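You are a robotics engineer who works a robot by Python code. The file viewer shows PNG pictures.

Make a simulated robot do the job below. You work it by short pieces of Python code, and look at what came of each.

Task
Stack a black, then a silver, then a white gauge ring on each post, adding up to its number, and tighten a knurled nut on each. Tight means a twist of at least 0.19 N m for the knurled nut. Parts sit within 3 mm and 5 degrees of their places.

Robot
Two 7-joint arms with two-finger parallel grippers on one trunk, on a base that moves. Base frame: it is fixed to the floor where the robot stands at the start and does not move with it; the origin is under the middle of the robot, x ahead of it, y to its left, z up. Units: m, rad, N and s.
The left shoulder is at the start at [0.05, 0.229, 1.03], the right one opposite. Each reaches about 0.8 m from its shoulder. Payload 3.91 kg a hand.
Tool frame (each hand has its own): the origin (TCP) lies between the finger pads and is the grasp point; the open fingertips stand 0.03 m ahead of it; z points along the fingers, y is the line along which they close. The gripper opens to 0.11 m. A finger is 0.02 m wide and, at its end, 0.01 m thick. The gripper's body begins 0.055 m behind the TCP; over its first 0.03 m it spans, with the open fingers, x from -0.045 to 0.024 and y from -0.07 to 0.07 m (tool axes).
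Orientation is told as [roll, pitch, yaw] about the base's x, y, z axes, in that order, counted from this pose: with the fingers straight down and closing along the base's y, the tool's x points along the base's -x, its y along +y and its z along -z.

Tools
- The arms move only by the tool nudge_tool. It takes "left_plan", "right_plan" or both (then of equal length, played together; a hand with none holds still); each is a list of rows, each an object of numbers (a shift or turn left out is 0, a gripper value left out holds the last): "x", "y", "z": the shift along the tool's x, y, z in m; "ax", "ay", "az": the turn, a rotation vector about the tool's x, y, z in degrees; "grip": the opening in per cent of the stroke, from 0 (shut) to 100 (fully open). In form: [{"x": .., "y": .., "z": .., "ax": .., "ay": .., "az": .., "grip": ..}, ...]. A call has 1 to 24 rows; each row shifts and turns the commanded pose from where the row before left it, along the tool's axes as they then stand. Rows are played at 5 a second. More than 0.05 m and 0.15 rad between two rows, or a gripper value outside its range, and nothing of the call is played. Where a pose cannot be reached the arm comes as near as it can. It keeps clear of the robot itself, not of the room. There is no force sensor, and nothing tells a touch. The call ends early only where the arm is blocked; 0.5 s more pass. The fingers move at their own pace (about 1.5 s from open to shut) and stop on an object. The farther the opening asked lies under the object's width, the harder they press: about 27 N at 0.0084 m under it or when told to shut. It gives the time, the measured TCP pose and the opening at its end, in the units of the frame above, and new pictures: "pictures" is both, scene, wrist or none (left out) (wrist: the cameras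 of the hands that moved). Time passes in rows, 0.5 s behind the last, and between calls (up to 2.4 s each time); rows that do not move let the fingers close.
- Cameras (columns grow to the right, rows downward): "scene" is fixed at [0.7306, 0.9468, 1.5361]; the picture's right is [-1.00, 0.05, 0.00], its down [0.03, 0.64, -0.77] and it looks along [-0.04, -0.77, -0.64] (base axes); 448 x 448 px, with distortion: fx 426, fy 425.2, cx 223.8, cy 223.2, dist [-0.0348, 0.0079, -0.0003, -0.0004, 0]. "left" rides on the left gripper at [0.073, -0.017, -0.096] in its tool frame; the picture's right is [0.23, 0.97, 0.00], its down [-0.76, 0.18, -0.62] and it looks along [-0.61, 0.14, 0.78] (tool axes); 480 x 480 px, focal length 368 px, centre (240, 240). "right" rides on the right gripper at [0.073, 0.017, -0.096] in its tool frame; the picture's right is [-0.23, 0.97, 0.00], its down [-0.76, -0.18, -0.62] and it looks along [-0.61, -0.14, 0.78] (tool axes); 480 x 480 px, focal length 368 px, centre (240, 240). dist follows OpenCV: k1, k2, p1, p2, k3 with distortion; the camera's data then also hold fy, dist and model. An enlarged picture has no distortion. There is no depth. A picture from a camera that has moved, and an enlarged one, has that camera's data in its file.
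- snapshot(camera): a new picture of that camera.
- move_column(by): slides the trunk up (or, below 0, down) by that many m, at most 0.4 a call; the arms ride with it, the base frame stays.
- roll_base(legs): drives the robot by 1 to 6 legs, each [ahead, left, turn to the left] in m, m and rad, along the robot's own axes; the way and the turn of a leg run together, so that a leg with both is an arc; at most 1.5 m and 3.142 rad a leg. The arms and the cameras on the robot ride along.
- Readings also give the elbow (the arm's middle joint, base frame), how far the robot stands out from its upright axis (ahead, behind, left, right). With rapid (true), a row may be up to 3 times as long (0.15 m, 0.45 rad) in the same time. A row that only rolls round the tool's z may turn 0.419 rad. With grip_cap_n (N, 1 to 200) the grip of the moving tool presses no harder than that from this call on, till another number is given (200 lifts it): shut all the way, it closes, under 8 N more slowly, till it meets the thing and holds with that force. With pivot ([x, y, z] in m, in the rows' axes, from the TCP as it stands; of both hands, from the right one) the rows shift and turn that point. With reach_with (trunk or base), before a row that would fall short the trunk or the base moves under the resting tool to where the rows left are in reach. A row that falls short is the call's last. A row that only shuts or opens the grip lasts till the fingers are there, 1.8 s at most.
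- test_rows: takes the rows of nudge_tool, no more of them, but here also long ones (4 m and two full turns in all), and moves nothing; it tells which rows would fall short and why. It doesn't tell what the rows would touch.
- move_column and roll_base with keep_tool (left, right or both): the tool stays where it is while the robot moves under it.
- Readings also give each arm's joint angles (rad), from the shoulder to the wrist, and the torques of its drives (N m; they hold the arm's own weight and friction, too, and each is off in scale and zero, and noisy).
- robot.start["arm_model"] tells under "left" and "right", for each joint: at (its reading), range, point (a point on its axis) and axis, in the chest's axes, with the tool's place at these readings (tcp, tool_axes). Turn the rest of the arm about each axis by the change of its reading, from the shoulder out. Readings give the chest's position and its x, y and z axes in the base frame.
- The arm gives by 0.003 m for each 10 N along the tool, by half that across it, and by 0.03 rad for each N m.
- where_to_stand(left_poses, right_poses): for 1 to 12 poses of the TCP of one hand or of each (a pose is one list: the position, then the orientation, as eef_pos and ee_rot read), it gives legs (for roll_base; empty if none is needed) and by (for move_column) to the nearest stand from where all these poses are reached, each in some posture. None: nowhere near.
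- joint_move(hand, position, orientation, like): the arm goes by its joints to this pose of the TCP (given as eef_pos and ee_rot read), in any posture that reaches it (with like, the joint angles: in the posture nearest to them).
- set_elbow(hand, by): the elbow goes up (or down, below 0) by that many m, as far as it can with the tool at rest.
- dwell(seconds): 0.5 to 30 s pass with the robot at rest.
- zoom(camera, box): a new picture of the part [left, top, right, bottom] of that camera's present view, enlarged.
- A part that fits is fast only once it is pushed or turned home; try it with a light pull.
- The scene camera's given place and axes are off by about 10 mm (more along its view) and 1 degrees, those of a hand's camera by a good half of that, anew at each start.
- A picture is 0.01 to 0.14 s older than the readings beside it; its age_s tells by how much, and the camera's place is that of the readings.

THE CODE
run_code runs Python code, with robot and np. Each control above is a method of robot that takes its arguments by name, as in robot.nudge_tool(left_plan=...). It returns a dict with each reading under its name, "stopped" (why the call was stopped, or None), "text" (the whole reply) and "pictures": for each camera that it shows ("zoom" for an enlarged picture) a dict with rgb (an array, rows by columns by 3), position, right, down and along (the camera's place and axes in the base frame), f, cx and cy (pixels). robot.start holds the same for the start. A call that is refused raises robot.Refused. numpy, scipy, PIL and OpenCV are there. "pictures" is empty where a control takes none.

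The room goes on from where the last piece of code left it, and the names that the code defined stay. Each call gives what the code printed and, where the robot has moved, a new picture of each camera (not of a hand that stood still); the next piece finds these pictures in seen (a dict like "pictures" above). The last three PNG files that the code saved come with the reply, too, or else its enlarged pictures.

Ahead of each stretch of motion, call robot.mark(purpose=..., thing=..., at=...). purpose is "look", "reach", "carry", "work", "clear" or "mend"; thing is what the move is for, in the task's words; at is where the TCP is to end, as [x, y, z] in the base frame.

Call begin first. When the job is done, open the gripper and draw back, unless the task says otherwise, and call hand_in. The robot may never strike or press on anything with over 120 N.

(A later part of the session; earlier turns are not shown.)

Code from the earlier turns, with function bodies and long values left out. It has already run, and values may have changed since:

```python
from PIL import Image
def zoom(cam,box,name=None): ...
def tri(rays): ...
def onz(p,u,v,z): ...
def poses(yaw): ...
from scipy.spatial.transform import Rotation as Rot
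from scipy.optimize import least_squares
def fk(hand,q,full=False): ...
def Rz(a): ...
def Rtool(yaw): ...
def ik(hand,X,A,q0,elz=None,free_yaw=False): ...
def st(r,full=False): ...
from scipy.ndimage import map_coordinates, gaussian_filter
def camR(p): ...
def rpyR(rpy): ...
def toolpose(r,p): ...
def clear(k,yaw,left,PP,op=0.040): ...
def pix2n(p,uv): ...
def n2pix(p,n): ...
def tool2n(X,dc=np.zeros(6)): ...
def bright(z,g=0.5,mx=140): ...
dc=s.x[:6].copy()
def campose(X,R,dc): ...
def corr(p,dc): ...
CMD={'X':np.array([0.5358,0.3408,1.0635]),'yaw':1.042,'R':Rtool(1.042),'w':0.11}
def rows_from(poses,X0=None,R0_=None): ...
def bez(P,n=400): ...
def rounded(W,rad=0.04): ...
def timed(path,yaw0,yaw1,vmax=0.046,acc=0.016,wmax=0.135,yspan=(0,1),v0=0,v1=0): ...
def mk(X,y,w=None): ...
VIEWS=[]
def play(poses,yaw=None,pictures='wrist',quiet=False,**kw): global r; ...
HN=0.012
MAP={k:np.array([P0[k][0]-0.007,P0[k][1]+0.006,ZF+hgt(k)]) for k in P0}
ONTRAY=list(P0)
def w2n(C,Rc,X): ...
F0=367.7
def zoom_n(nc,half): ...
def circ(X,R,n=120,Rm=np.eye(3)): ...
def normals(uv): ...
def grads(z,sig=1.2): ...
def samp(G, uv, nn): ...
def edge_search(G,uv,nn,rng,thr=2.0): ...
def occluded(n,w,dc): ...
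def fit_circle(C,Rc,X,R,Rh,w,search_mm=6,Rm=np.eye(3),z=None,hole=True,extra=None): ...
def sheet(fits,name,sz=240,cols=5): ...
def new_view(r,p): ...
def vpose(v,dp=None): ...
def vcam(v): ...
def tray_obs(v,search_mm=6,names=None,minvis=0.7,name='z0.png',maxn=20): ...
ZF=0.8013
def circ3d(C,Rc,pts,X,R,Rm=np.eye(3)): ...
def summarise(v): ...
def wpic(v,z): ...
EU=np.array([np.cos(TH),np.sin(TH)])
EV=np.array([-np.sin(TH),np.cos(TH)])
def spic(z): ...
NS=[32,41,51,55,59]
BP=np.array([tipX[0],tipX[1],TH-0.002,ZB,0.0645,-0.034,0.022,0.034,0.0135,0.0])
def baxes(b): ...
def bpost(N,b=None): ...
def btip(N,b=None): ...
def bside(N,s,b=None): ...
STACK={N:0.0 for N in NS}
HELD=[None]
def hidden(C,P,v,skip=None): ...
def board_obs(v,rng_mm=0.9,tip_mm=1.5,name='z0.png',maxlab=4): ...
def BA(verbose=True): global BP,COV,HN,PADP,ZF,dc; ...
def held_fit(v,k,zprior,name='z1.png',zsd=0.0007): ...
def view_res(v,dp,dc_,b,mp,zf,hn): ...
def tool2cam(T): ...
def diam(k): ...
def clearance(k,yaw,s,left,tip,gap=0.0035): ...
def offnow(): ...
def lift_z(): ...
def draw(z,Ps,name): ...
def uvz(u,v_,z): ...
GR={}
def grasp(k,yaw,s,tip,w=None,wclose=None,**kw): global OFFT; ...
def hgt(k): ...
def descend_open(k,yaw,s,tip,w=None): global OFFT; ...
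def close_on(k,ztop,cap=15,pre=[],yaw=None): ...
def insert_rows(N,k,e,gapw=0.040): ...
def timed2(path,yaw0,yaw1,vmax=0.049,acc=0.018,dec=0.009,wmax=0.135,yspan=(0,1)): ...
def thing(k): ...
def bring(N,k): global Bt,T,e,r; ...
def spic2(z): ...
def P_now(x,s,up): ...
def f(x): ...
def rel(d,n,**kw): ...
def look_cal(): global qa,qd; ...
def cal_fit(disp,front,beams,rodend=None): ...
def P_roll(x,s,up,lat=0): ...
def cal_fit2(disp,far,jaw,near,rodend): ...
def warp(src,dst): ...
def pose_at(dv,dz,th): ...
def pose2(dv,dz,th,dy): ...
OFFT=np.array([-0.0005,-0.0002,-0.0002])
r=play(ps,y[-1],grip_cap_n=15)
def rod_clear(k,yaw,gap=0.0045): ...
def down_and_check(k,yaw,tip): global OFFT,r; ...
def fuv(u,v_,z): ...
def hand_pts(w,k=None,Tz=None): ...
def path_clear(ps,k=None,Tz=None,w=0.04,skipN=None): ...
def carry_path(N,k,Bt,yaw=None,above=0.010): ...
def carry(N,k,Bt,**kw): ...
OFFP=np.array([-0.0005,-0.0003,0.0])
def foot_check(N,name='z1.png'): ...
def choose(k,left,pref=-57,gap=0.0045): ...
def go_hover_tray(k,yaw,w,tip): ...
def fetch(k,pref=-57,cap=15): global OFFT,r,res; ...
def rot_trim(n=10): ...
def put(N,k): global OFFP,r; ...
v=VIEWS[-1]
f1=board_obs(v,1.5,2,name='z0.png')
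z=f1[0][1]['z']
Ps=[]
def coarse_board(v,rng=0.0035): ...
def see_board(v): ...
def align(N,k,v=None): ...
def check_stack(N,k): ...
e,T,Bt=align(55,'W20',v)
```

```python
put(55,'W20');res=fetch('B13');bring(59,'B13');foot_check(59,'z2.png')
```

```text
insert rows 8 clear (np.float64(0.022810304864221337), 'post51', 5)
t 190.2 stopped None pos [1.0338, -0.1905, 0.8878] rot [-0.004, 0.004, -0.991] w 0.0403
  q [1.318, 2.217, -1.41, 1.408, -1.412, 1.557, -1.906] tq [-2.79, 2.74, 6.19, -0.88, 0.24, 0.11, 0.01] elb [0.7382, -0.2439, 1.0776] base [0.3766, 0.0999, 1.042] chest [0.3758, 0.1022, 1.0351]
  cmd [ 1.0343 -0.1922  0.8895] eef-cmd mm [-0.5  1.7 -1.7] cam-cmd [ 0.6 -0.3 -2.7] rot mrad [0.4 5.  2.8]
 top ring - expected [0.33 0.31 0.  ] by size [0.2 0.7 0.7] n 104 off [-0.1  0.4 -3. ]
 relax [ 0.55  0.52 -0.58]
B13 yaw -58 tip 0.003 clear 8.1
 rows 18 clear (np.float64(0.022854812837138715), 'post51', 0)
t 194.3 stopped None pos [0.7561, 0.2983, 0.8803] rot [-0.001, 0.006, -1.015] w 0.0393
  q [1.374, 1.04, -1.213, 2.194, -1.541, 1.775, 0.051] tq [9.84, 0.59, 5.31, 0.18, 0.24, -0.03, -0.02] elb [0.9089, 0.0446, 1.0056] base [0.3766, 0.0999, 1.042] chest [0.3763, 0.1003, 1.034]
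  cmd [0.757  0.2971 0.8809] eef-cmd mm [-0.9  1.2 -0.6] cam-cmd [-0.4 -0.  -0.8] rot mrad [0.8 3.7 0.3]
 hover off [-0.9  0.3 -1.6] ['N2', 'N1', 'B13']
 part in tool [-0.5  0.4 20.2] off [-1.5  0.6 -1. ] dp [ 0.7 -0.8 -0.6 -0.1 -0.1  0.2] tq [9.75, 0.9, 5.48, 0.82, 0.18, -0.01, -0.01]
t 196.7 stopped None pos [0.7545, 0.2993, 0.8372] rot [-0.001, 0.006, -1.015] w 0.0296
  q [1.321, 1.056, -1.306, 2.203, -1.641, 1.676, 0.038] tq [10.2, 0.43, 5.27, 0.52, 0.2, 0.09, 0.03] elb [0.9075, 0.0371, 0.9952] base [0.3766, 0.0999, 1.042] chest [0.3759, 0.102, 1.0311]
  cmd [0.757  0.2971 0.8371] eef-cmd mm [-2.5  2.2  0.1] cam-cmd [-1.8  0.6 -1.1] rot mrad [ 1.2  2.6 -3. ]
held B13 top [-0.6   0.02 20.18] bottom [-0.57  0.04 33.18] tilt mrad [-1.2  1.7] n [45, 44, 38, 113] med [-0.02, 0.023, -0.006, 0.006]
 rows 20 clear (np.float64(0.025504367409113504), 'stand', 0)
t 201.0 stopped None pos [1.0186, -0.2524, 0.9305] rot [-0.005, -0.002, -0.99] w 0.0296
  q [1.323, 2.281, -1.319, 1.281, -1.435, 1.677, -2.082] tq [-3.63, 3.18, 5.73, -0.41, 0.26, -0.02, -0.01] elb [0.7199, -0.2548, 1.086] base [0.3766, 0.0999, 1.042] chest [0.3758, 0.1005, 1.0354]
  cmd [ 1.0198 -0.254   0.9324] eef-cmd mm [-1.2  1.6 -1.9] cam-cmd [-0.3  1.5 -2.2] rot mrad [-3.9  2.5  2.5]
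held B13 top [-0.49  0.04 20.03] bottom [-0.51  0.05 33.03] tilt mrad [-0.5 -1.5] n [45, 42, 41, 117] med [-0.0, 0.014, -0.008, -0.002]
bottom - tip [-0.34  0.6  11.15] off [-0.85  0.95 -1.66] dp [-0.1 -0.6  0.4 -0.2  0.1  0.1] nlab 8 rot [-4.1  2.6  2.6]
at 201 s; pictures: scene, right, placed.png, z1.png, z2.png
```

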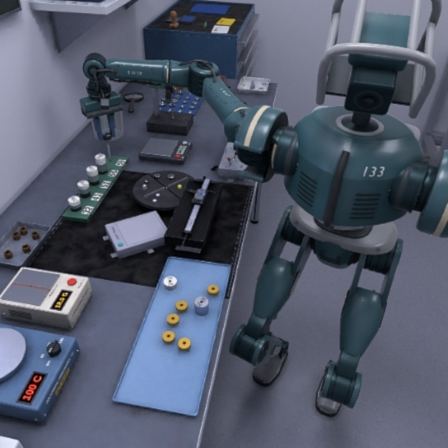

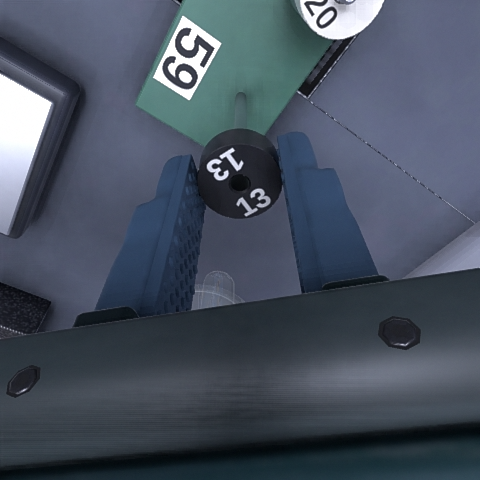

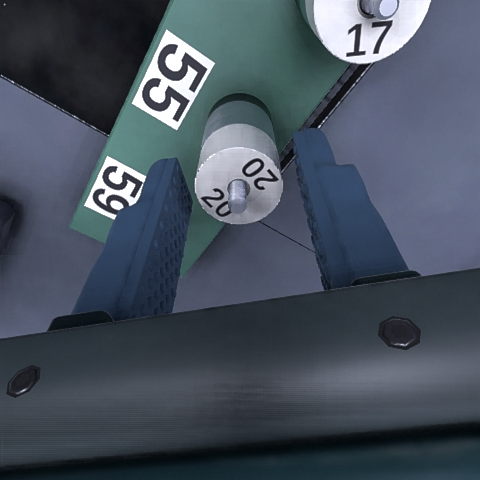

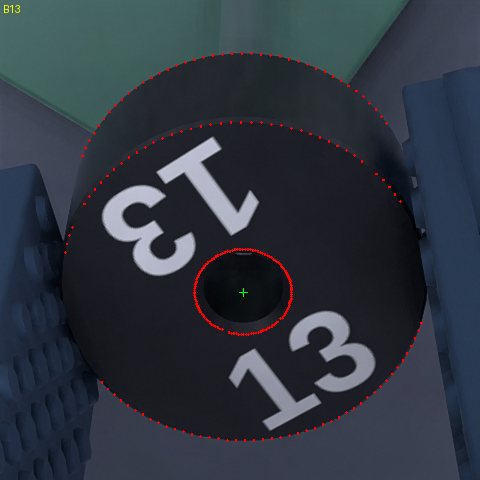

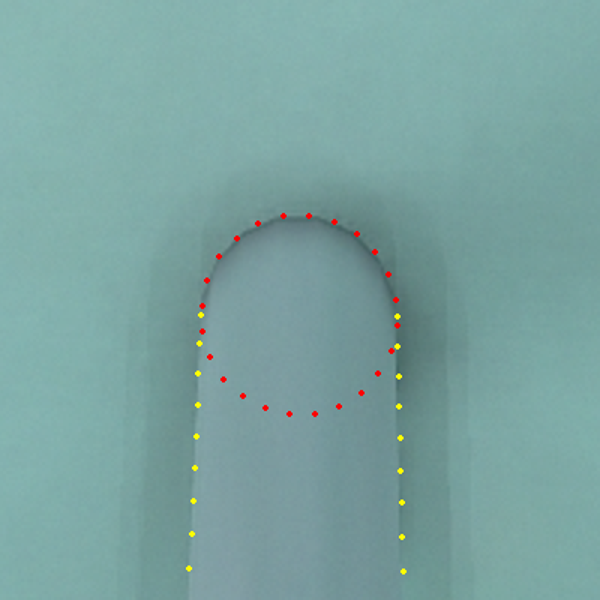

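```python
def recentre(d):
    global OFFP,OFFT
    d=np.array(d);CMD['X']=CMD['X']+d;OFFP=OFFP-d;OFFT=OFFT-d;VIEWS[-1]['cmd']=VIEWS[-1]['cmd']+d
put(59,'B13');recentre([-0.0009,0.0005,-0.0013]);res=fetch('S30');bring(59,'S30')
```

```text
insert rows 12 clear (np.float64(0.021921992221633775), 'post55', 8)
t 203.7 stopped None pos [1.0199, -0.2535, 0.849] rot [-0.001, 0.002, -0.991] w 0.0402
  q [1.473, 2.276, -1.573, 1.316, -1.491, 1.515, -2.072] tq [-4.74, 0.34, 6.19, -0.35, 0.28, 0.16, 0.0] elb [0.7206, -0.2572, 1.0542] base [0.3766, 0.0999, 1.042] chest [0.3757, 0.1006, 1.0356]
  cmd [ 1.0201 -0.2549  0.8509] eef-cmd mm [-0.2  1.4 -1.9] cam-cmd [-0.7  0.4 -2.5] rot mrad [-0.1  3.7  0.5]
 top ring - expected [-0.   -0.08  0.  ] by size [-0.   0.   0.2] n 98 off [-0.5  0.7 -2.7]
 relax [ 0.4  -0.26 -1.02]
S30 yaw -54 tip 0.016 clear 6.5
 rows 21 clear (np.float64(0.02124917512071059), 'post55', 0)
t 208.3 stopped None pos [0.7326, 0.3512, 0.884] rot [-0.001, 0.007, -0.945] w 0.039
  q [1.497, 0.853, -1.333, 2.049, -1.529, 1.747, 0.037] tq [11.51, -0.14, 5.66, 0.13, 0.15, -0.03, -0.01] elb [0.9013, 0.1047, 1.0192] base [0.3766, 0.0999, 1.042] chest [0.3761, 0.1, 1.0293]
  cmd [0.7335 0.3507 0.881 ] eef-cmd mm [-0.9  0.5  3. ] cam-cmd [-0.9 -1.2  1.2] rot mrad [ 5.3  3.9 -2.6]
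 hover off [-0.7 -0.5  2.3] ['S30', 'N3']
 part in tool [-0.4 -0.2 16.1] off [-0.4 -0.3  1.8] dp [-0.2  0.9  0.1  0.1 -0.3 -0.4] tq [11.47, 0.07, 5.59, 0.28, 0.16, -0.04, -0.02]
t 210.5 stopped None pos [0.734, 0.3515, 0.8489] rot [-0.002, 0.005, -0.944] w 0.0292
  q [1.456, 0.857, -1.396, 2.051, -1.597, 1.677, 0.028] tq [11.71, 0.04, 5.81, 0.48, 0.12, -0.09, 0.05] elb [0.9019, 0.1003, 1.0059] base [0.3766, 0.0999, 1.042] chest [0.3752, 0.1, 1.0295]
  cmd [0.7334 0.3524 0.8473] eef-cmd mm [ 0.6 -0.9  1.6] cam-cmd [-1.1 -0.9  0.8] rot mrad [ 1.2  0.8 -4.1]
held S30 top [-0.3   0.05 15.26] bottom [-0.42  0.08 45.26] tilt mrad [-1.  -3.8] n [46, 43, 38, 104] med [-0.003, 0.003, 0.001, -0.009]
 rows 21 clear (np.float64(0.030935540069769698), 'rod', 5)
t 215.0 stopped None pos [1.0191, -0.2558, 0.9443] rot [-0.001, 0.006, -0.996] w 0.0292
  q [1.292, 2.281, -1.271, 1.255, -1.421, 1.712, -2.093] tq [-3.91, 3.55, 6.19, -0.56, 0.23, 0.02, 0.05] elb [0.7239, -0.2526, 1.0893] base [0.3766, 0.0999, 1.042] chest [0.3767, 0.1011, 1.0322]
  cmd [ 1.019  -0.2545  0.9425] eef-cmd mm [ 0.1 -1.3  1.8] cam-cmd [ 0.7 -2.  -0.3] rot mrad [ 0.3  4.4 -4.1]
held S30 top [-0.18  0.08 15.13] bottom [-0.24  0.1  45.13] tilt mrad [-0.9 -2.1] n [45, 45, 39, 102] med [0.006, 0.005, 0.002, -0.006]
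bottom - tip [-0.76 -1.31 11.42] off [-0.15 -0.92  0.64] dp [-0.6  0.7 -0.1  0.2  0.2  0. ] nlab 8 rot [ 0.5  4.6 -4.1]
at 215 s; pictures: scene, right, placed.png, z1.png
```

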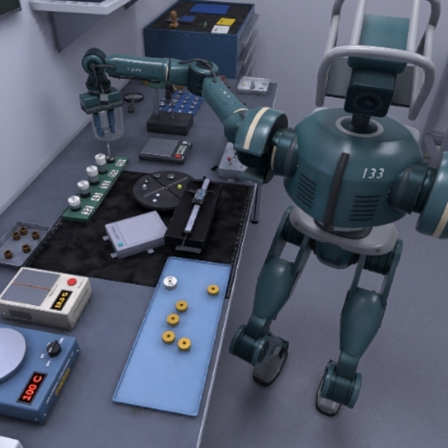

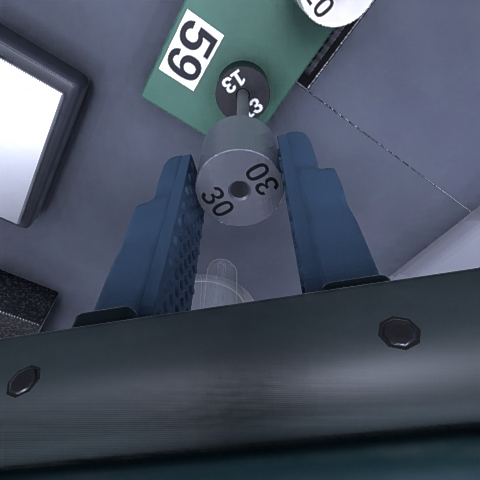

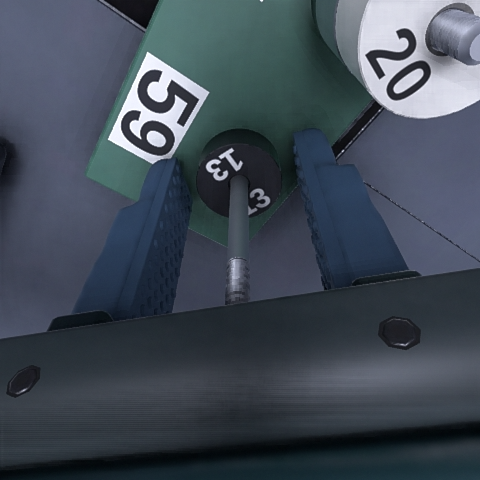

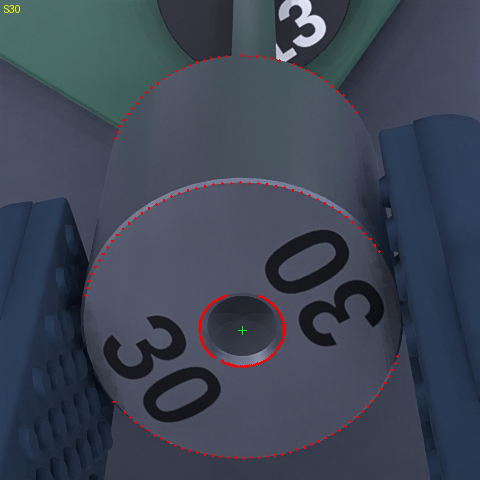

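```python
put(59,'S30');res=fetch('W16');bring(59,'W16')
```

```text
insert rows 11 clear (np.float64(0.020355298766044017), 'post55', 9)
t 217.5 stopped None pos [1.0189, -0.2539, 0.8735] rot [-0.001, 0.006, -0.996] w 0.0404
  q [1.398, 2.279, -1.482, 1.309, -1.449, 1.564, -2.07] tq [-4.56, 1.2, 6.18, -0.31, 0.31, 0.16, 0.05] elb [0.7207, -0.256, 1.064] base [0.3766, 0.1, 1.042] chest [0.3754, 0.1013, 1.0301]
  cmd [ 1.0195 -0.2534  0.8737] eef-cmd mm [-0.6 -0.5 -0.2] cam-cmd [-0.5 -0.2 -0.4] rot mrad [ 1.2  4.2 -4. ]
 top ring - expected [-0.2   0.34  0.  ] by size [ 0.  -0.3 -1.1] n 99 off [ 0.  -0.2 -0.4]
 relax [ 0.19  0.7  -1.07]
W16 yaw -32 tip 0.003 clear 6.6
 rows 19 clear (np.float64(0.02023053199666316), 'rod', 17)
t 221.8 stopped None pos [0.8025, 0.2774, 0.8695] rot [-0.003, 0.002, -0.56] w 0.0387
  q [1.253, 1.173, -1.105, 2.154, -1.576, 1.78, -0.588] tq [9.39, 1.64, 5.39, 0.37, 0.23, 0.01, 0.0] elb [0.9077, 0.0008, 0.9978] base [0.3766, 0.0999, 1.042] chest [0.3754, 0.1014, 1.03]
  cmd [0.8039 0.2772 0.867 ] eef-cmd mm [-1.4  0.2  2.5] cam-cmd [ 0.1 -0.2  2.1] rot mrad [-2.9  1.5 -1. ]
 hover off [-0.3  0.2  2.2] ['W16']
 part in tool [ 0.7  0.5 16.2] off [ 0.1 -0.8  1.3] dp [ 0.2  0.3 -0.1  0.  -0.  -0. ] tq [9.59, 1.04, 5.35, 0.28, 0.12, 0.05, 0.04]
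t 224.0 stopped None pos [0.8036, 0.2765, 0.8361] rot [-0.003, 0.002, -0.56] w 0.0293
  q [1.182, 1.182, -1.141, 2.161, -1.651, 1.705, -0.6] tq [9.1, 2.04, 5.45, 0.92, 0.21, 0.01, 0.01] elb [0.9046, -0.0061, 0.9871] base [0.3766, 0.0999, 1.042] chest [0.3754, 0.1014, 1.03]
  cmd [0.8038 0.2768 0.8339] eef-cmd mm [-0.2 -0.3  2.2] cam-cmd [ 0.1 -0.8  0.4] rot mrad [-1.3  0.9 -3.4]
held W16 top [ 0.39  0.07 16.25] bottom [ 0.35  0.09 32.25] tilt mrad [-1.4 -2.4] n [46, 40, 41, 103] med [0.003, -0.007, -0.002, -0.009]
 rows 19 clear (np.float64(0.01000850742589321), 'rod', 0)
t 228.2 stopped None pos [1.0204, -0.2544, 0.9303] rot [-0.003, 0.003, -0.997] w 0.0292
  q [1.323, 2.274, -1.3, 1.26, -1.442, 1.7, -2.089] tq [-3.8, 2.12, 5.91, -0.78, 0.3, 0.07, -0.03] elb [0.7212, -0.2529, 1.0804] base [0.3766, 0.0999, 1.042] chest [0.3766, 0.1002, 1.0298]
  cmd [ 1.0196 -0.2538  0.9286] eef-cmd mm [ 0.8 -0.6  1.7] cam-cmd [-0.3 -2.3 -0.3] rot mrad [-1.9  6.1 -1.7]
held W16 top [ 0.44  0.08 16.16] bottom [ 0.44  0.11 32.16] tilt mrad [-1.9 -0. ] n [42, 42, 41, 110] med [0.003, -0.006, 0.005, -0.008]
bottom - tip [ 0.16 -0.31 10.45] off [ 0.41 -1.19  0.57] dp [ 0.2  0.2 -0.2  0.1 -0.1  0. ] nlab 8 rot [-1.8  6.  -1.7]
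at 228 s; pictures: scene, right, placed.png, z1.png
```

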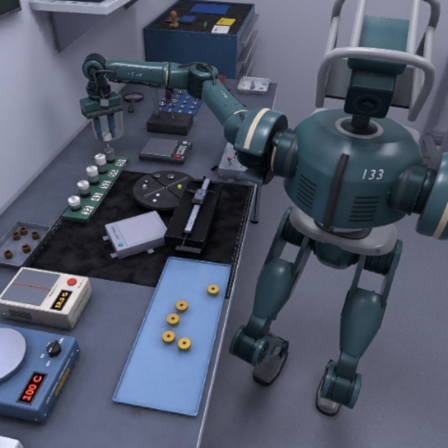

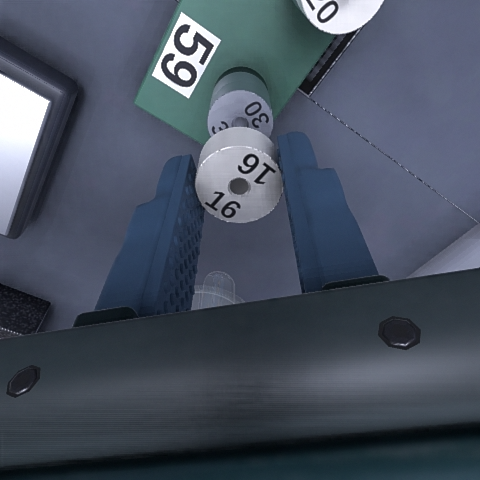

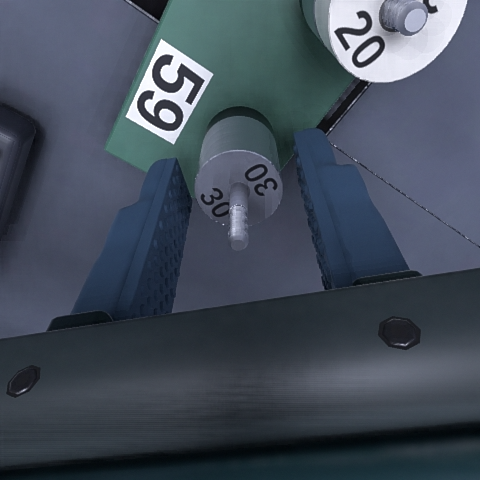

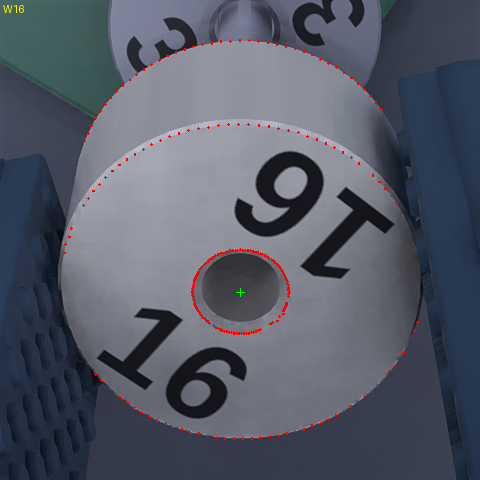

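```python
put(59,'W16');BA()
zs=zoom('scene',[50,140,130,220]);Image.fromarray(zs['rgb'].astype(np.uint8)).resize((896,896),Image.BICUBIC).save('z0.png')
zs=zoom('scene',[150,280,225,355]);Image.fromarray(zs['rgb'].astype(np.uint8)).resize((896,896),Image.BICUBIC).save('z1.png')
zs=zoom('right',[198,150,278,230]);Image.fromarray(zs['rgb'].astype(np.uint8)).resize((960,960),Image.BICUBIC).save('z2.png')
print({k:(MAP[k].round(4),round(MAP[k][:2]@EU,4),round(MAP[k][:2]@EV,4)) for k in ONTRAY})
```

```text
insert rows 9 clear (np.float64(0.021712816166577747), 'post55', 5)
t 230.3 stopped None pos [1.0186, -0.2553, 0.8897] rot [-0.005, 0.003, -0.997] w 0.0402
  q [1.375, 2.279, -1.422, 1.297, -1.447, 1.609, -2.077] tq [-4.07, 1.41, 5.85, -0.73, 0.25, 0.09, -0.02] elb [0.7197, -0.254, 1.0684] base [0.3766, 0.0999, 1.042] chest [0.3766, 0.1002, 1.0298]
  cmd [ 1.0193 -0.2536  0.891 ] eef-cmd mm [-0.7 -1.7 -1.3] cam-cmd [ 0.8 -1.4 -0.3] rot mrad [-0.2  5.8  0. ]
 top ring - expected [-0.47  0.27  0.  ] by size [-0.6  0.5  0.5] n 103 off [ 0.2 -1.1 -0.8]
 relax [-0.19  0.07 -1.33]
  big in view 16 [5] [5.9]
chi2 428.4 n 1383 dc [-10.03  -2.45   3.39  -4.77   4.13  -8.34] sd [0.14 0.1  0.26 0.42 0.56 0.52] ZF 0.803 0.0003 HN 0.014
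 BP [1075.83   -4.63 -221.8   815.57   64.01  -33.99   22.04   34.06   11.93   -0.01] sd [0.14 0.16 0.57 0.31 0.05 0.05 0.02 0.03 0.1  0.04] last dp [ 0.15  0.39  0.05 -0.01  0.06 -0.08]
{'N1': (array([0.7066, 0.301 , 0.817 ]), np.float64(0.6247), np.float64(0.4468)), 'N2': (array([0.7762, 0.3456, 0.817 ]), np.float64(0.683), np.float64(0.5054)), 'N3': (array([0.793 , 0.3814, 0.817 ]), np.float64(0.6917), np.float64(0.544)), 'N4': (array([0.8001, 0.425 , 0.817 ]), np.float64(0.6892), np.float64(0.5881)), 'N5': (array([0.7682, 0.4426, 0.817 ]), np.float64(0.6542), np.float64(0.5984))}
at 230 s; pictures: scene, right, z0.png, z1.png, z2.png
```

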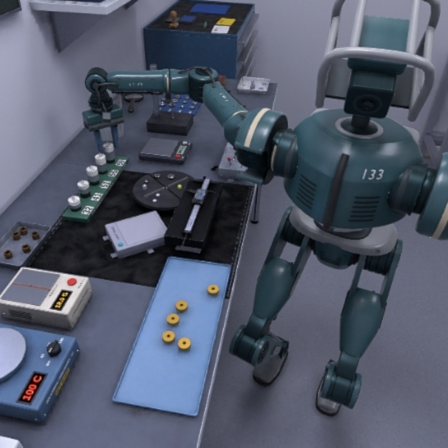

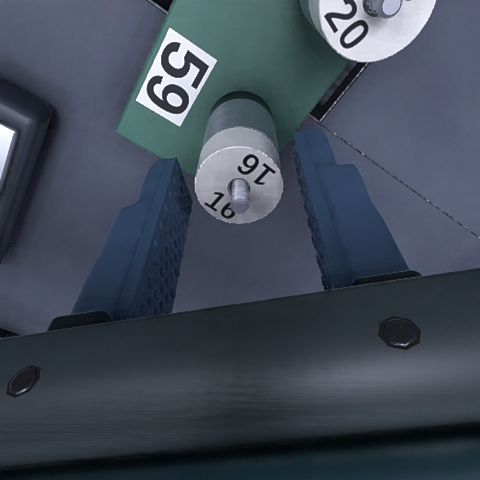

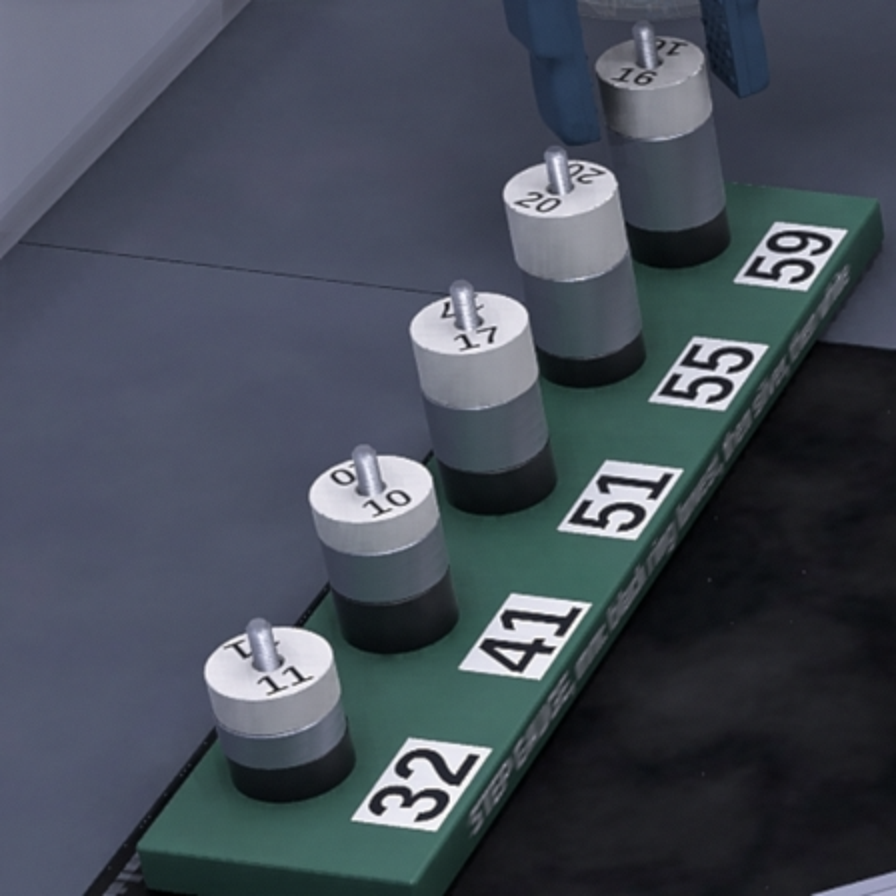

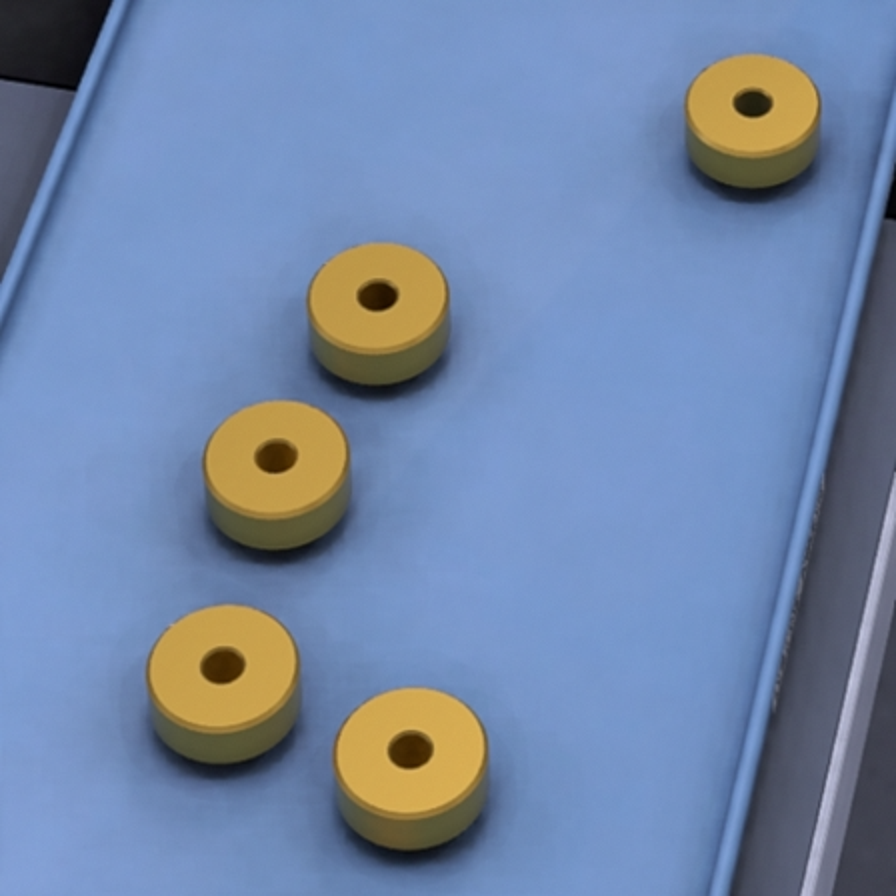

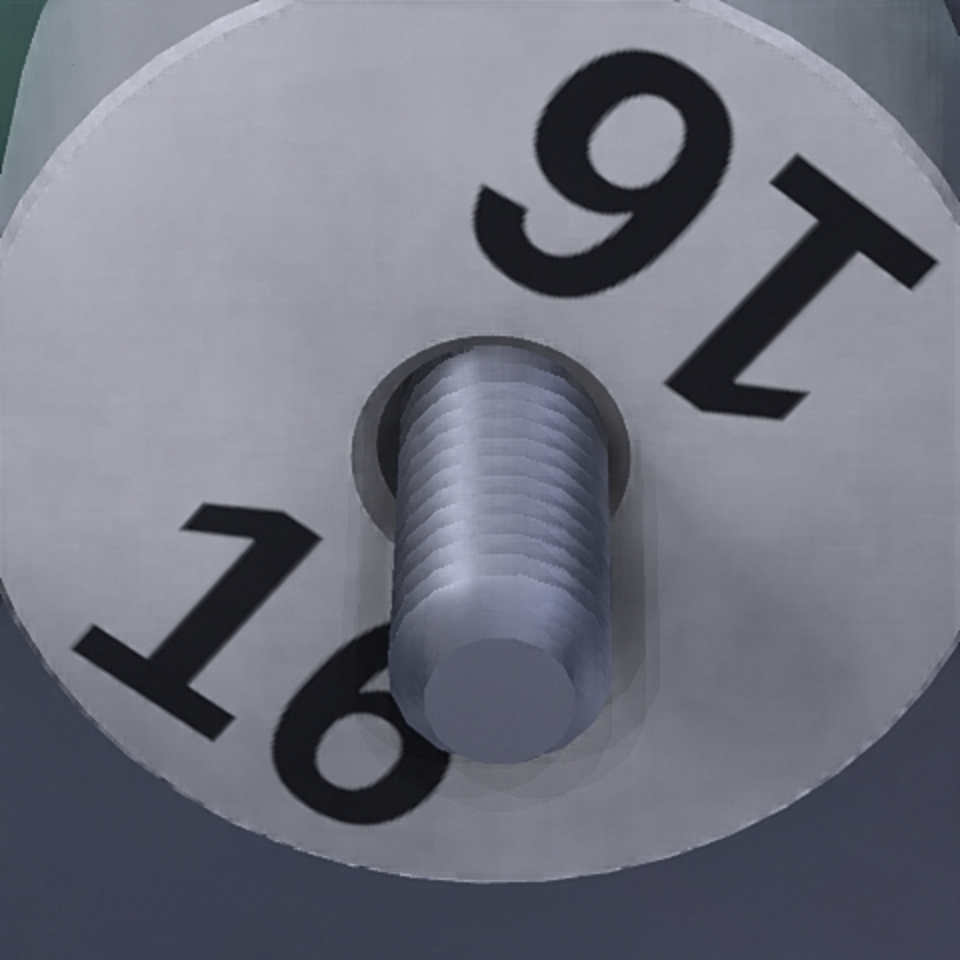

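```python
def choose(k,left,pref=-57,gap=0.0045):
    best=None;tip=0.004
    for yw in range(-80,50,2):
        m=min(clearance(k,np.radians(yw),0,left,tip,gap),rod_clear(k,np.radians(yw),gap)-0.006)
        sc_=min(m*1000,6)-0.02*abs(yw-pref)
        if best is None or sc_>best[0]: best=(sc_,yw,tip,m)
    return best[1:]
for k in ONTRAY: print(k,choose(k,ONTRAY,10))
YN={32:21,41:14,51:5,55:-4,59:-14}
k='N2';yw,tip,m=choose(k,ONTRAY,10)
ps,yw=go_hover_tray(k,np.radians(yw),diam(k)+0.009,tip)
robot.mark(purpose='reach',thing='knurled nut',at=[float(MAP[k][0]),float(MAP[k][1]),float(ZF+tip+0.03)])
r=play(ps,yw);assert not r['stopped']
v=new_view(r,r['pictures']['right']);tray_obs(v,3,minvis=0.6,name='z0.png',maxn=5);BA()
P_=down_and_check(k,yw,tip)
zs=zoom('right',[196,126,286,216]);Image.fromarray(bright(zs,0.7,200)).resize((960,960),Image.BICUBIC).save('z1.png')
```

```text
N1 (4, 0.004, np.float64(0.0062742066784273205))
N2 (24, 0.004, np.float64(0.0067730044045833885))
N3 (32, 0.004, np.float64(0.006447823251991775))
N4 (-50, 0.004, np.float64(0.006209458935207883))
N5 (8, 0.004, np.float64(0.005984055444881191))
 rows 20 clear (np.float64(0.021671442232385728), 'post55', 0)
t 234.8 stopped None pos [0.7753, 0.3465, 0.868] rot [0.002, 0.001, 0.418] w 0.0354
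  q [1.47, 0.941, -1.361, 1.99, -1.571, 1.709, -1.473] tq [11.67, 0.12, 5.87, 0.4, 0.21, -0.04, -0.01] elb [0.9046, 0.0788, 1.0152] base [0.3766, 0.0999, 1.042] chest [0.3758, 0.1005, 1.0317]
  cmd [0.7761 0.3464 0.865 ] eef-cmd mm [-0.8  0.1  3. ] cam-cmd [ 0.  -0.3  1.8] rot mrad [-0.1  1.4 -2.7]
N2 118 0.017 [0.7723 0.3445 0.825 ] [-3.9 -1.   8.1]
N5 79 0.022 [0.7648 0.4368 0.8246] [-3.4 -5.9  7.7]
  big in view 16 [5] [5.9]
chi2 435.2 n 1395 dc [-10.07  -2.45   3.45  -4.75   4.02  -8.32] sd [0.14 0.1  0.25 0.42 0.56 0.52] ZF 0.8029 0.0003 HN 0.014
 BP [1075.85   -4.67 -221.88  815.5    64.01  -33.99   22.04   34.06   11.93   -0.01] sd [0.14 0.16 0.56 0.3  0.05 0.05 0.02 0.03 0.1  0.04] last dp [ 0.46  0.33 -0.37 -0.04 -0.06 -0.12]
 part in tool [ 0.8 -0.1 20.3] off [0.8 0.3 2.2] dp [-0.2 -0.1 -0.2 -0.   0.  -0. ] tq [11.44, -0.44, 5.73, 0.84, 0.23, 0.04, 0.05]
at 236 s; pictures: scene, right, z0.png, z1.png
```

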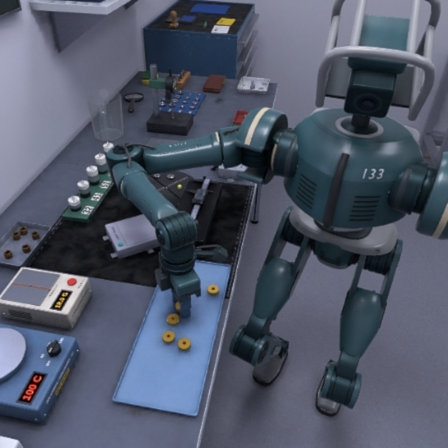

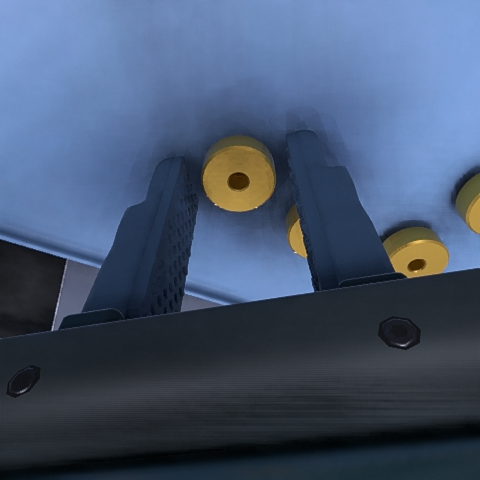

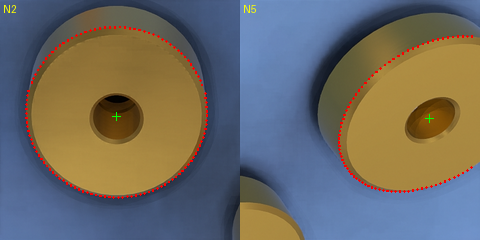

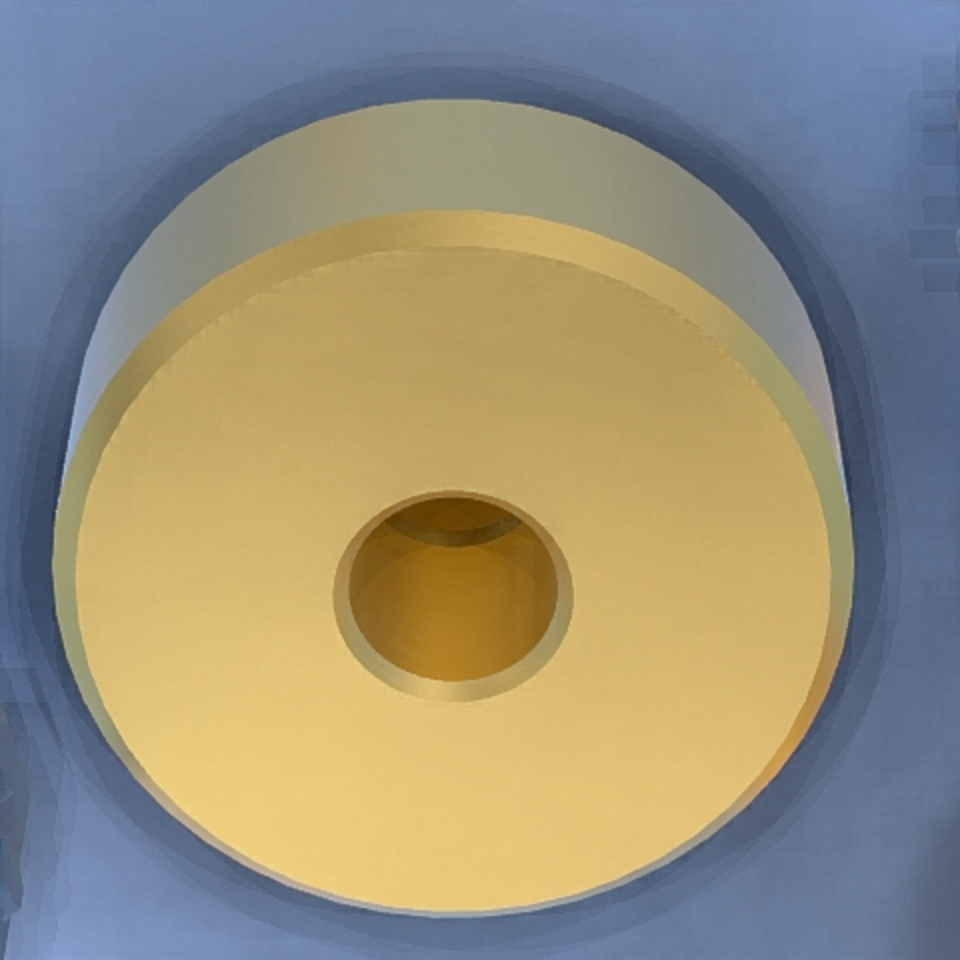

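```python
NG=dict(R=0.013,c=0.0008,Rh=0.00385,hb=0.0115)
def nut_fit(v,T0,name='z1.png',zsd=0.002,free=False,search=3,frame='tool'):
    """nut's top centre and tilt in the tool frame"""
    C,Rc=campose(np.zeros(3),np.eye(3),dc);w=v['w']+0.002;T0=np.array(T0,float)
    z=zoom_n(w2n(C,Rc,T0+[0,0,0.004])[0],50);G=grads(z,1.0);G2=grads(z,2.0)
    def Rm(x): return Rot.from_rotvec([x[3],x[4],0]).as_matrix()
    a=np.arange(120)*2*np.pi/120;ca=np.cos(a-np.arctan2(C[1],C[0]))
    def edges(x): return [(NG['R']-x[5],0,ca>-2,1),(NG['R'],x[5],ca>-2,1),(x[6],0,ca>-2,1),(NG['R'],x[7]-x[5],ca>0.35,0.5)]
    x=np.r_[T0,0,0,NG['c'],NG['Rh'],NG['hb']];best=(-1,)
    for dz in (-0.004,-0.002,0,0.002,0.004):
        T1=C+(T0-C)*(T0[2]+dz-C[2])/(T0[2]-C[2]);UV=[];NN=[]
        for Rr,d_,m,_ in edges(x)[:3]:
            P=circ(T1+[0,0,d_],Rr);uv=n2pix(z,w2n(C,Rc,P));ok=(np.abs(P[:,1])<0.0118)&(np.arange(120)%3==0);UV.append(uv[ok]);NN.append(normals(uv)[ok])
        UV=np.vstack(UV);NN=np.vstack(NN);S=search/1000/0.13*z['f'];g=np.arange(-S,S+.1,2.5);sh=np.array(np.meshgrid(g,g)).reshape(2,-1).T
        s_=np.sqrt(np.minimum(samp(G2,UV[None]+sh[:,None],NN[None]),6)).mean(1)
        if s_.max()>best[0]:
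            n=pix2n(z,n2pix(z,w2n(C,Rc,T1))[0]+sh[s_.argmax()])[0];best=(s_.max(),C+(Rc@np.r_[n,1])*((T1-C)@Rc[:,2]))
    x[:3]=best[1]
    for rng in (4,2.5,1.5,1.5):
        D=[]
        for i,(Rr,dz,m,_) in enumerate(edges(x)):
            P=circ(x[:3]+Rm(x)@[0,0,dz],Rr,Rm=Rm(x));n=w2n(C,Rc,P);uv=n2pix(z,n);e_,ok=edge_search(G,uv,normals(uv),rng*(3 if (i==3 and free and rng==4) else 1),0.7)
            ok&=m&~(occluded(n,w,dc)&(P[:,1]>0))&(np.abs(P[:,1])<v['w']/2-0.0003);D.append(pix2n(z,e_[ok]))
        def res(x):
            o=[];nz=Rm(x)[:,2]
            for (Rr,dz,_,ww),pts in zip(edges(x),D):
                X=x[:3]+nz*dz;d=np.c_[pts,np.ones(len(pts))]@Rc.T;t=((X-C)@nz)/(d@nz);o.append((np.linalg.norm(C+d*t[:,None]-X,axis=1)-Rr)/0.00003*ww)
            return o
        def tot(x):
            e_=np.concatenate(res(x));e_=np.sign(e_)*np.sqrt(np.log1p(e_*e_))*0.35;sd=0.002 if free else 1e-6
            return np.r_[e_,(x[2]-T0[2])/zsd,x[3]/0.02,x[4]/0.03,(x[5]-NG['c'])/sd,(x[6]-NG['Rh'])/sd,(x[7]-NG['hb'])/sd]
        x=least_squares(tot,x,x_scale=[1e-3]*3+[1e-2]*2+[1e-3]*3).x
    o=res(x);inl=[int((np.abs(a_)<2).sum()) for a_ in o]
    print('nut top',(x[:3]*1000).round(2),'tilt mrad',(x[3:5]*1000).round(1),'inl',inl,('c,Rh,hb '+str((x[5:]*1000).round(2))) if free else '')
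    ff=dict(z=z,uv=n2pix(z,np.vstack([d_[np.abs(a_)<2] for d_,a_ in zip(D,o)])),c=n2pix(z,w2n(C,Rc,x[:3]))[0])
    if name: sheet([('nut',ff)],name,600)
    return x,inl
x,inl=nut_fit(VIEWS[-1],P_,free=True);Xt,Rt=vpose(VIEWS[-1]);print('top above floor',(Xt+Rt@x[:3])[2]-ZF)
```

```text
nut top [ 0.81 -0.11 19.37] tilt mrad [ 1.9 -1.4] inl [113, 115, 120, 46] c,Rh,hb [ 0.8   3.89 10.05]
top above floor 0.014937825033662144
at 236 s; pictures: z1.png
```

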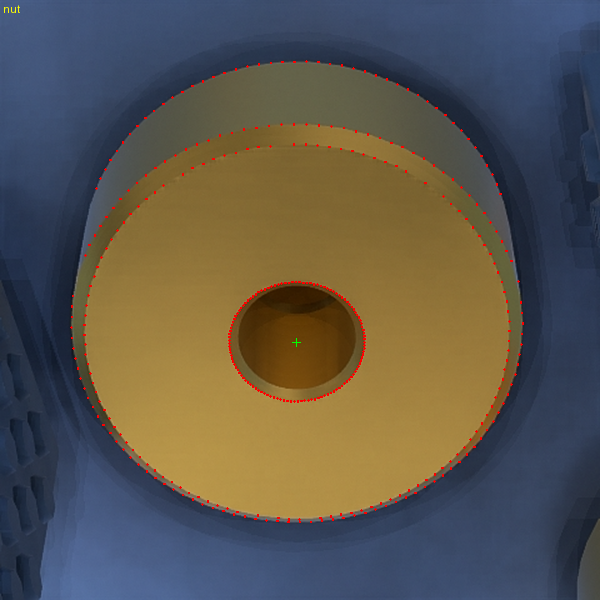

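```python
NG.update(Rh=0.00389,hb=0.01005)
def close_nut(k,x,cap=12):
    global r,res
    X1=CMD['X']+CMD['R'][:,0]*(x[0]-0.0002);pre=[(X1,CMD['R'],None)] if abs(x[0]-0.0002)>0.0003 else []
    r=play(pre+[(pre[-1][0] if pre else CMD['X'],CMD['R'],0.015)],grip_cap_n=cap);v=new_view(r,r['pictures']['right'])
    assert abs(r['right_gripper_width']-0.0255)<0.002
    x,inl=nut_fit(v,[0,0,x[2]]);ONTRAY.remove(k);GR[k]=x[2];HELD[0]=(k,x[:3].copy())
    res=(x[:3].copy(),x[:3]+Rot.from_rotvec([x[3],x[4],0]).apply([0,0,HN]),None)
def bring_nut(N,k):
    global r,e,T,Bt
    T,Bt,_=res
    robot.mark(purpose='carry',thing='knurled nut',at=[float(a) for a in btip(N)+[0,0,Bt[2]]])
    r=carry(N,k,Bt,yaw=np.radians(YN[N]),above=0.009);assert not r['stopped']
    v=new_view(r,r['pictures']['right']);f1=see_board(v);x,inl=nut_fit(v,T)
    T=x[:3].copy();Bt=T+Rot.from_rotvec([x[3],x[4],0]).apply([0,0,HN]);HELD[0]=(k,T)
    Xt,Rt=vpose(v);e=Xt+Rt@Bt-btip(N);print('bottom - tip',(e*1000).round(2),'off',(offnow()*1000).round(2),'dp',(v['dp']*1000).round(1),'lab',[(a,b) for a,b,_ in v['lab']][::2],'tips',[a for a,_ in v['tip']],'rot',(Rot.from_matrix(Rt@CMD['R'].T).as_rotvec()*1000).round(1))
    sheet(f1,'z0.png')
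close_nut('N2',x);OFFP=np.array([0.0002,-0.0008,0.0005]);bring_nut(32,'N2')
```

```text
t 237.7 stopped None pos [0.7755, 0.3443, 0.8375] rot [0.002, 0.001, 0.418] w 0.0249
  q [1.412, 0.949, -1.391, 1.998, -1.632, 1.653, -1.478] tq [11.77, -0.42, 5.87, 0.27, 0.31, 0.08, -0.03] elb [0.9052, 0.0727, 1.0034] base [0.3766, 0.0999, 1.042] chest [0.3758, 0.1005, 1.0317]
  cmd [0.7755 0.3453 0.8351] eef-cmd mm [-0.  -1.   2.4] cam-cmd [1.4 0.6 1. ] rot mrad [-0.3  1.7 -3.3]
nut top [ 0.31  0.08 19.25] tilt mrad [ 0.8 -0.7] inl [100, 89, 118, 41] 
 rows 16 clear (np.float64(0.02844748891461752), 'post41', 15)
t 241.3 stopped None pos [1.0758, -0.0031, 0.9005] rot [0.001, 0.002, 0.362] w 0.0249
  q [1.517, 1.813, -1.337, 1.452, -1.578, 1.754, -2.826] tq [2.98, 0.35, 5.98, 0.46, 0.33, 0.0, 0.05] elb [0.8338, -0.1735, 1.0379] base [0.3766, 0.0999, 1.042] chest [0.3759, 0.0998, 1.0294]
  cmd [ 1.076  -0.0038  0.9012] eef-cmd mm [-0.2  0.7 -0.7] cam-cmd [ 0.3 -0.2 -0.3] rot mrad [ 0.3 -0.3 -3.6]
nut top [ 0.26  0.06 19.23] tilt mrad [2.  0.3] inl [100, 75, 108, 39] 
bottom - tip [1.01 0.23 8.58] off [ 1.08 -0.51  0.06] dp [ 1.  -0.7  0.6 -0.2  0.   0.4] lab [(32, 0), (32, 1), (32, 2), (32, 3), (41, 0), (41, 2)] tips [41] rot [ 0.  -0.2 -3.3]
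at 241 s; pictures: scene, right, z1.png, z0.png
```

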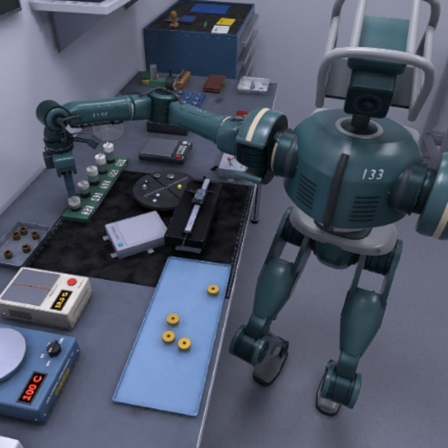

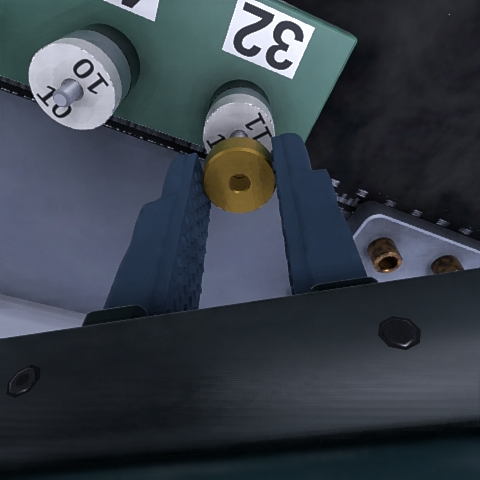

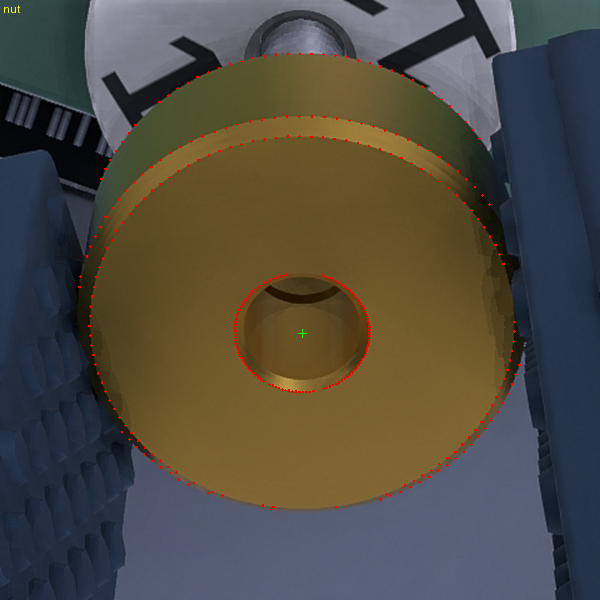

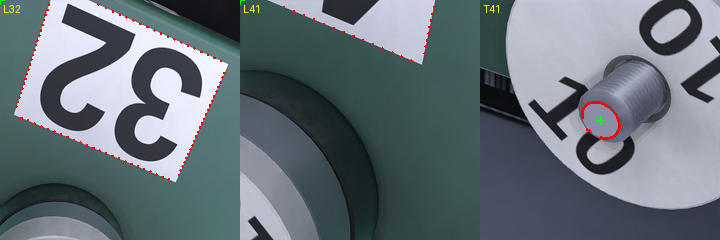

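```python
NL=[]
def nut_state(N,name='z1.png',board=True,T0=None):
    v=new_view(r,r['pictures']['right'])
    if board: see_board(v)
    Xt,Rt=vpose(v)
    x,inl=nut_fit(v,HELD[0][1] if T0 is None else T0,name=name);HELD[0]=(HELD[0][0],x[:3].copy())
    top=Xt+Rt@x[:3];gap=top[2]-0.0147-(BP[3]+STACK[N])
    print('  gap to stack mm',round(gap*1000,2),'xy',((top-bpost(N))[:2]*1000).round(2),'off',(offnow()*1000).round(2),'dp',(v['dp']*1000).round(1),'nlab',len(v.get('lab',[])),'J7',r['right_joint angles'][6],'tq',r['right_joint torques'])
    NL.append((N,r['time_s'],gap));return gap,x
X0=CMD['X'].copy();xy=X0[:2]-e[:2]
ps=mk([np.r_[xy,X0[2]-d_] for d_ in (0.003,0.006,e[2]+0.0005,e[2]+0.0025,e[2]+0.004)],[CMD['yaw']]*5)
r=play(ps);gap,x=nut_state(32)
```

```text
t 242.5 stopped None pos [1.0748, -0.0049, 0.889] rot [0.001, 0.001, 0.362] w 0.0249
  q [1.503, 1.824, -1.365, 1.466, -1.569, 1.71, -2.82] tq [2.32, 0.35, 5.35, 0.87, 0.62, 0.47, 0.04] elb [0.833, -0.1769, 1.0361] base [0.3766, 0.0999, 1.042] chest [0.376, 0.0998, 1.0294]
  cmd [ 1.0749 -0.004   0.8886] eef-cmd mm [-0.1 -0.9  0.4] cam-cmd [ 0.2 -0.5  0.7] rot mrad [ 0.4 -1.8 -3.8]
nut top [ 0.23  0.05 19.28] tilt mrad [ 1.9 -0.6] inl [113, 68, 104, 41] 
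  gap to stack mm 8.08 xy [-0.66  0.1 ] off [ 0.37 -0.48  0.91] dp [ 0.3  0.2  0.4 -0.3  0.4  0.6] nlab 12 J7 -2.82 tq [2.32, 0.35, 5.35, 0.87, 0.62, 0.47, 0.04]
at 243 s; pictures: scene, right, z1.png
```

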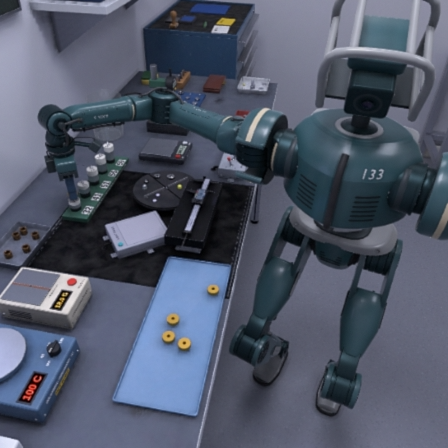

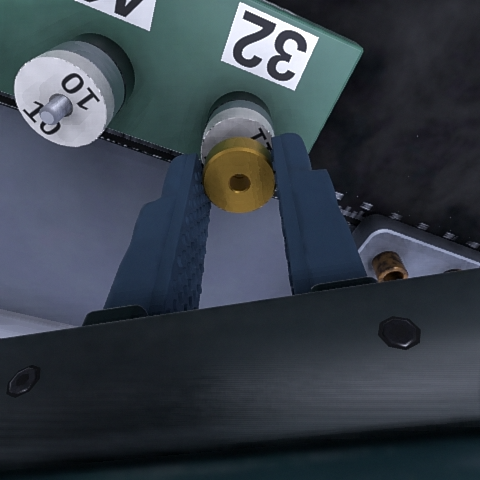

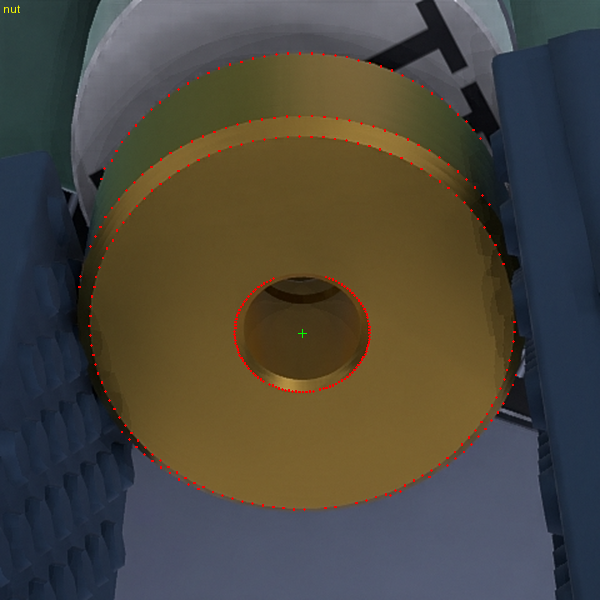

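```python
robot.mark(purpose='work',thing='knurled nut',at=[float(a) for a in bpost(32)+[0,0,0.032+0.034]])
r=play([(CMD['X']+[0.0005,0,-0.002],CMD['R'],None)]);gap,x=nut_state(32)
```

```text
t 243.2 stopped None pos [1.0746, -0.0043, 0.8869] rot [0.001, 0.002, 0.362] w 0.0249
  q [1.499, 1.824, -1.37, 1.464, -1.566, 1.703, -2.822] tq [2.87, 0.57, 5.89, 0.29, 0.33, 0.07, 0.0] elb [0.83, -0.1756, 1.0379] base [0.3766, 0.0999, 1.042] chest [0.3759, 0.0998, 1.0294]
  cmd [ 1.0754 -0.004   0.8866] eef-cmd mm [-0.8 -0.3  0.3] cam-cmd [-0.3  1.1 -0.7] rot mrad [-0.6  1.8 -2.7]
nut top [ 0.26  0.04 19.23] tilt mrad [ 1.4 -0.9] inl [112, 67, 104, 40] 
  gap to stack mm 5.12 xy [-0.57  0.14] off [-0.02 -0.35 -0.08] dp [ 0.6 -0.8  0.1  0.1 -0.3 -0.3] nlab 12 J7 -2.822 tq [2.87, 0.57, 5.89, 0.29, 0.33, 0.07, 0.0]
at 243 s; pictures: scene, z1.png
```

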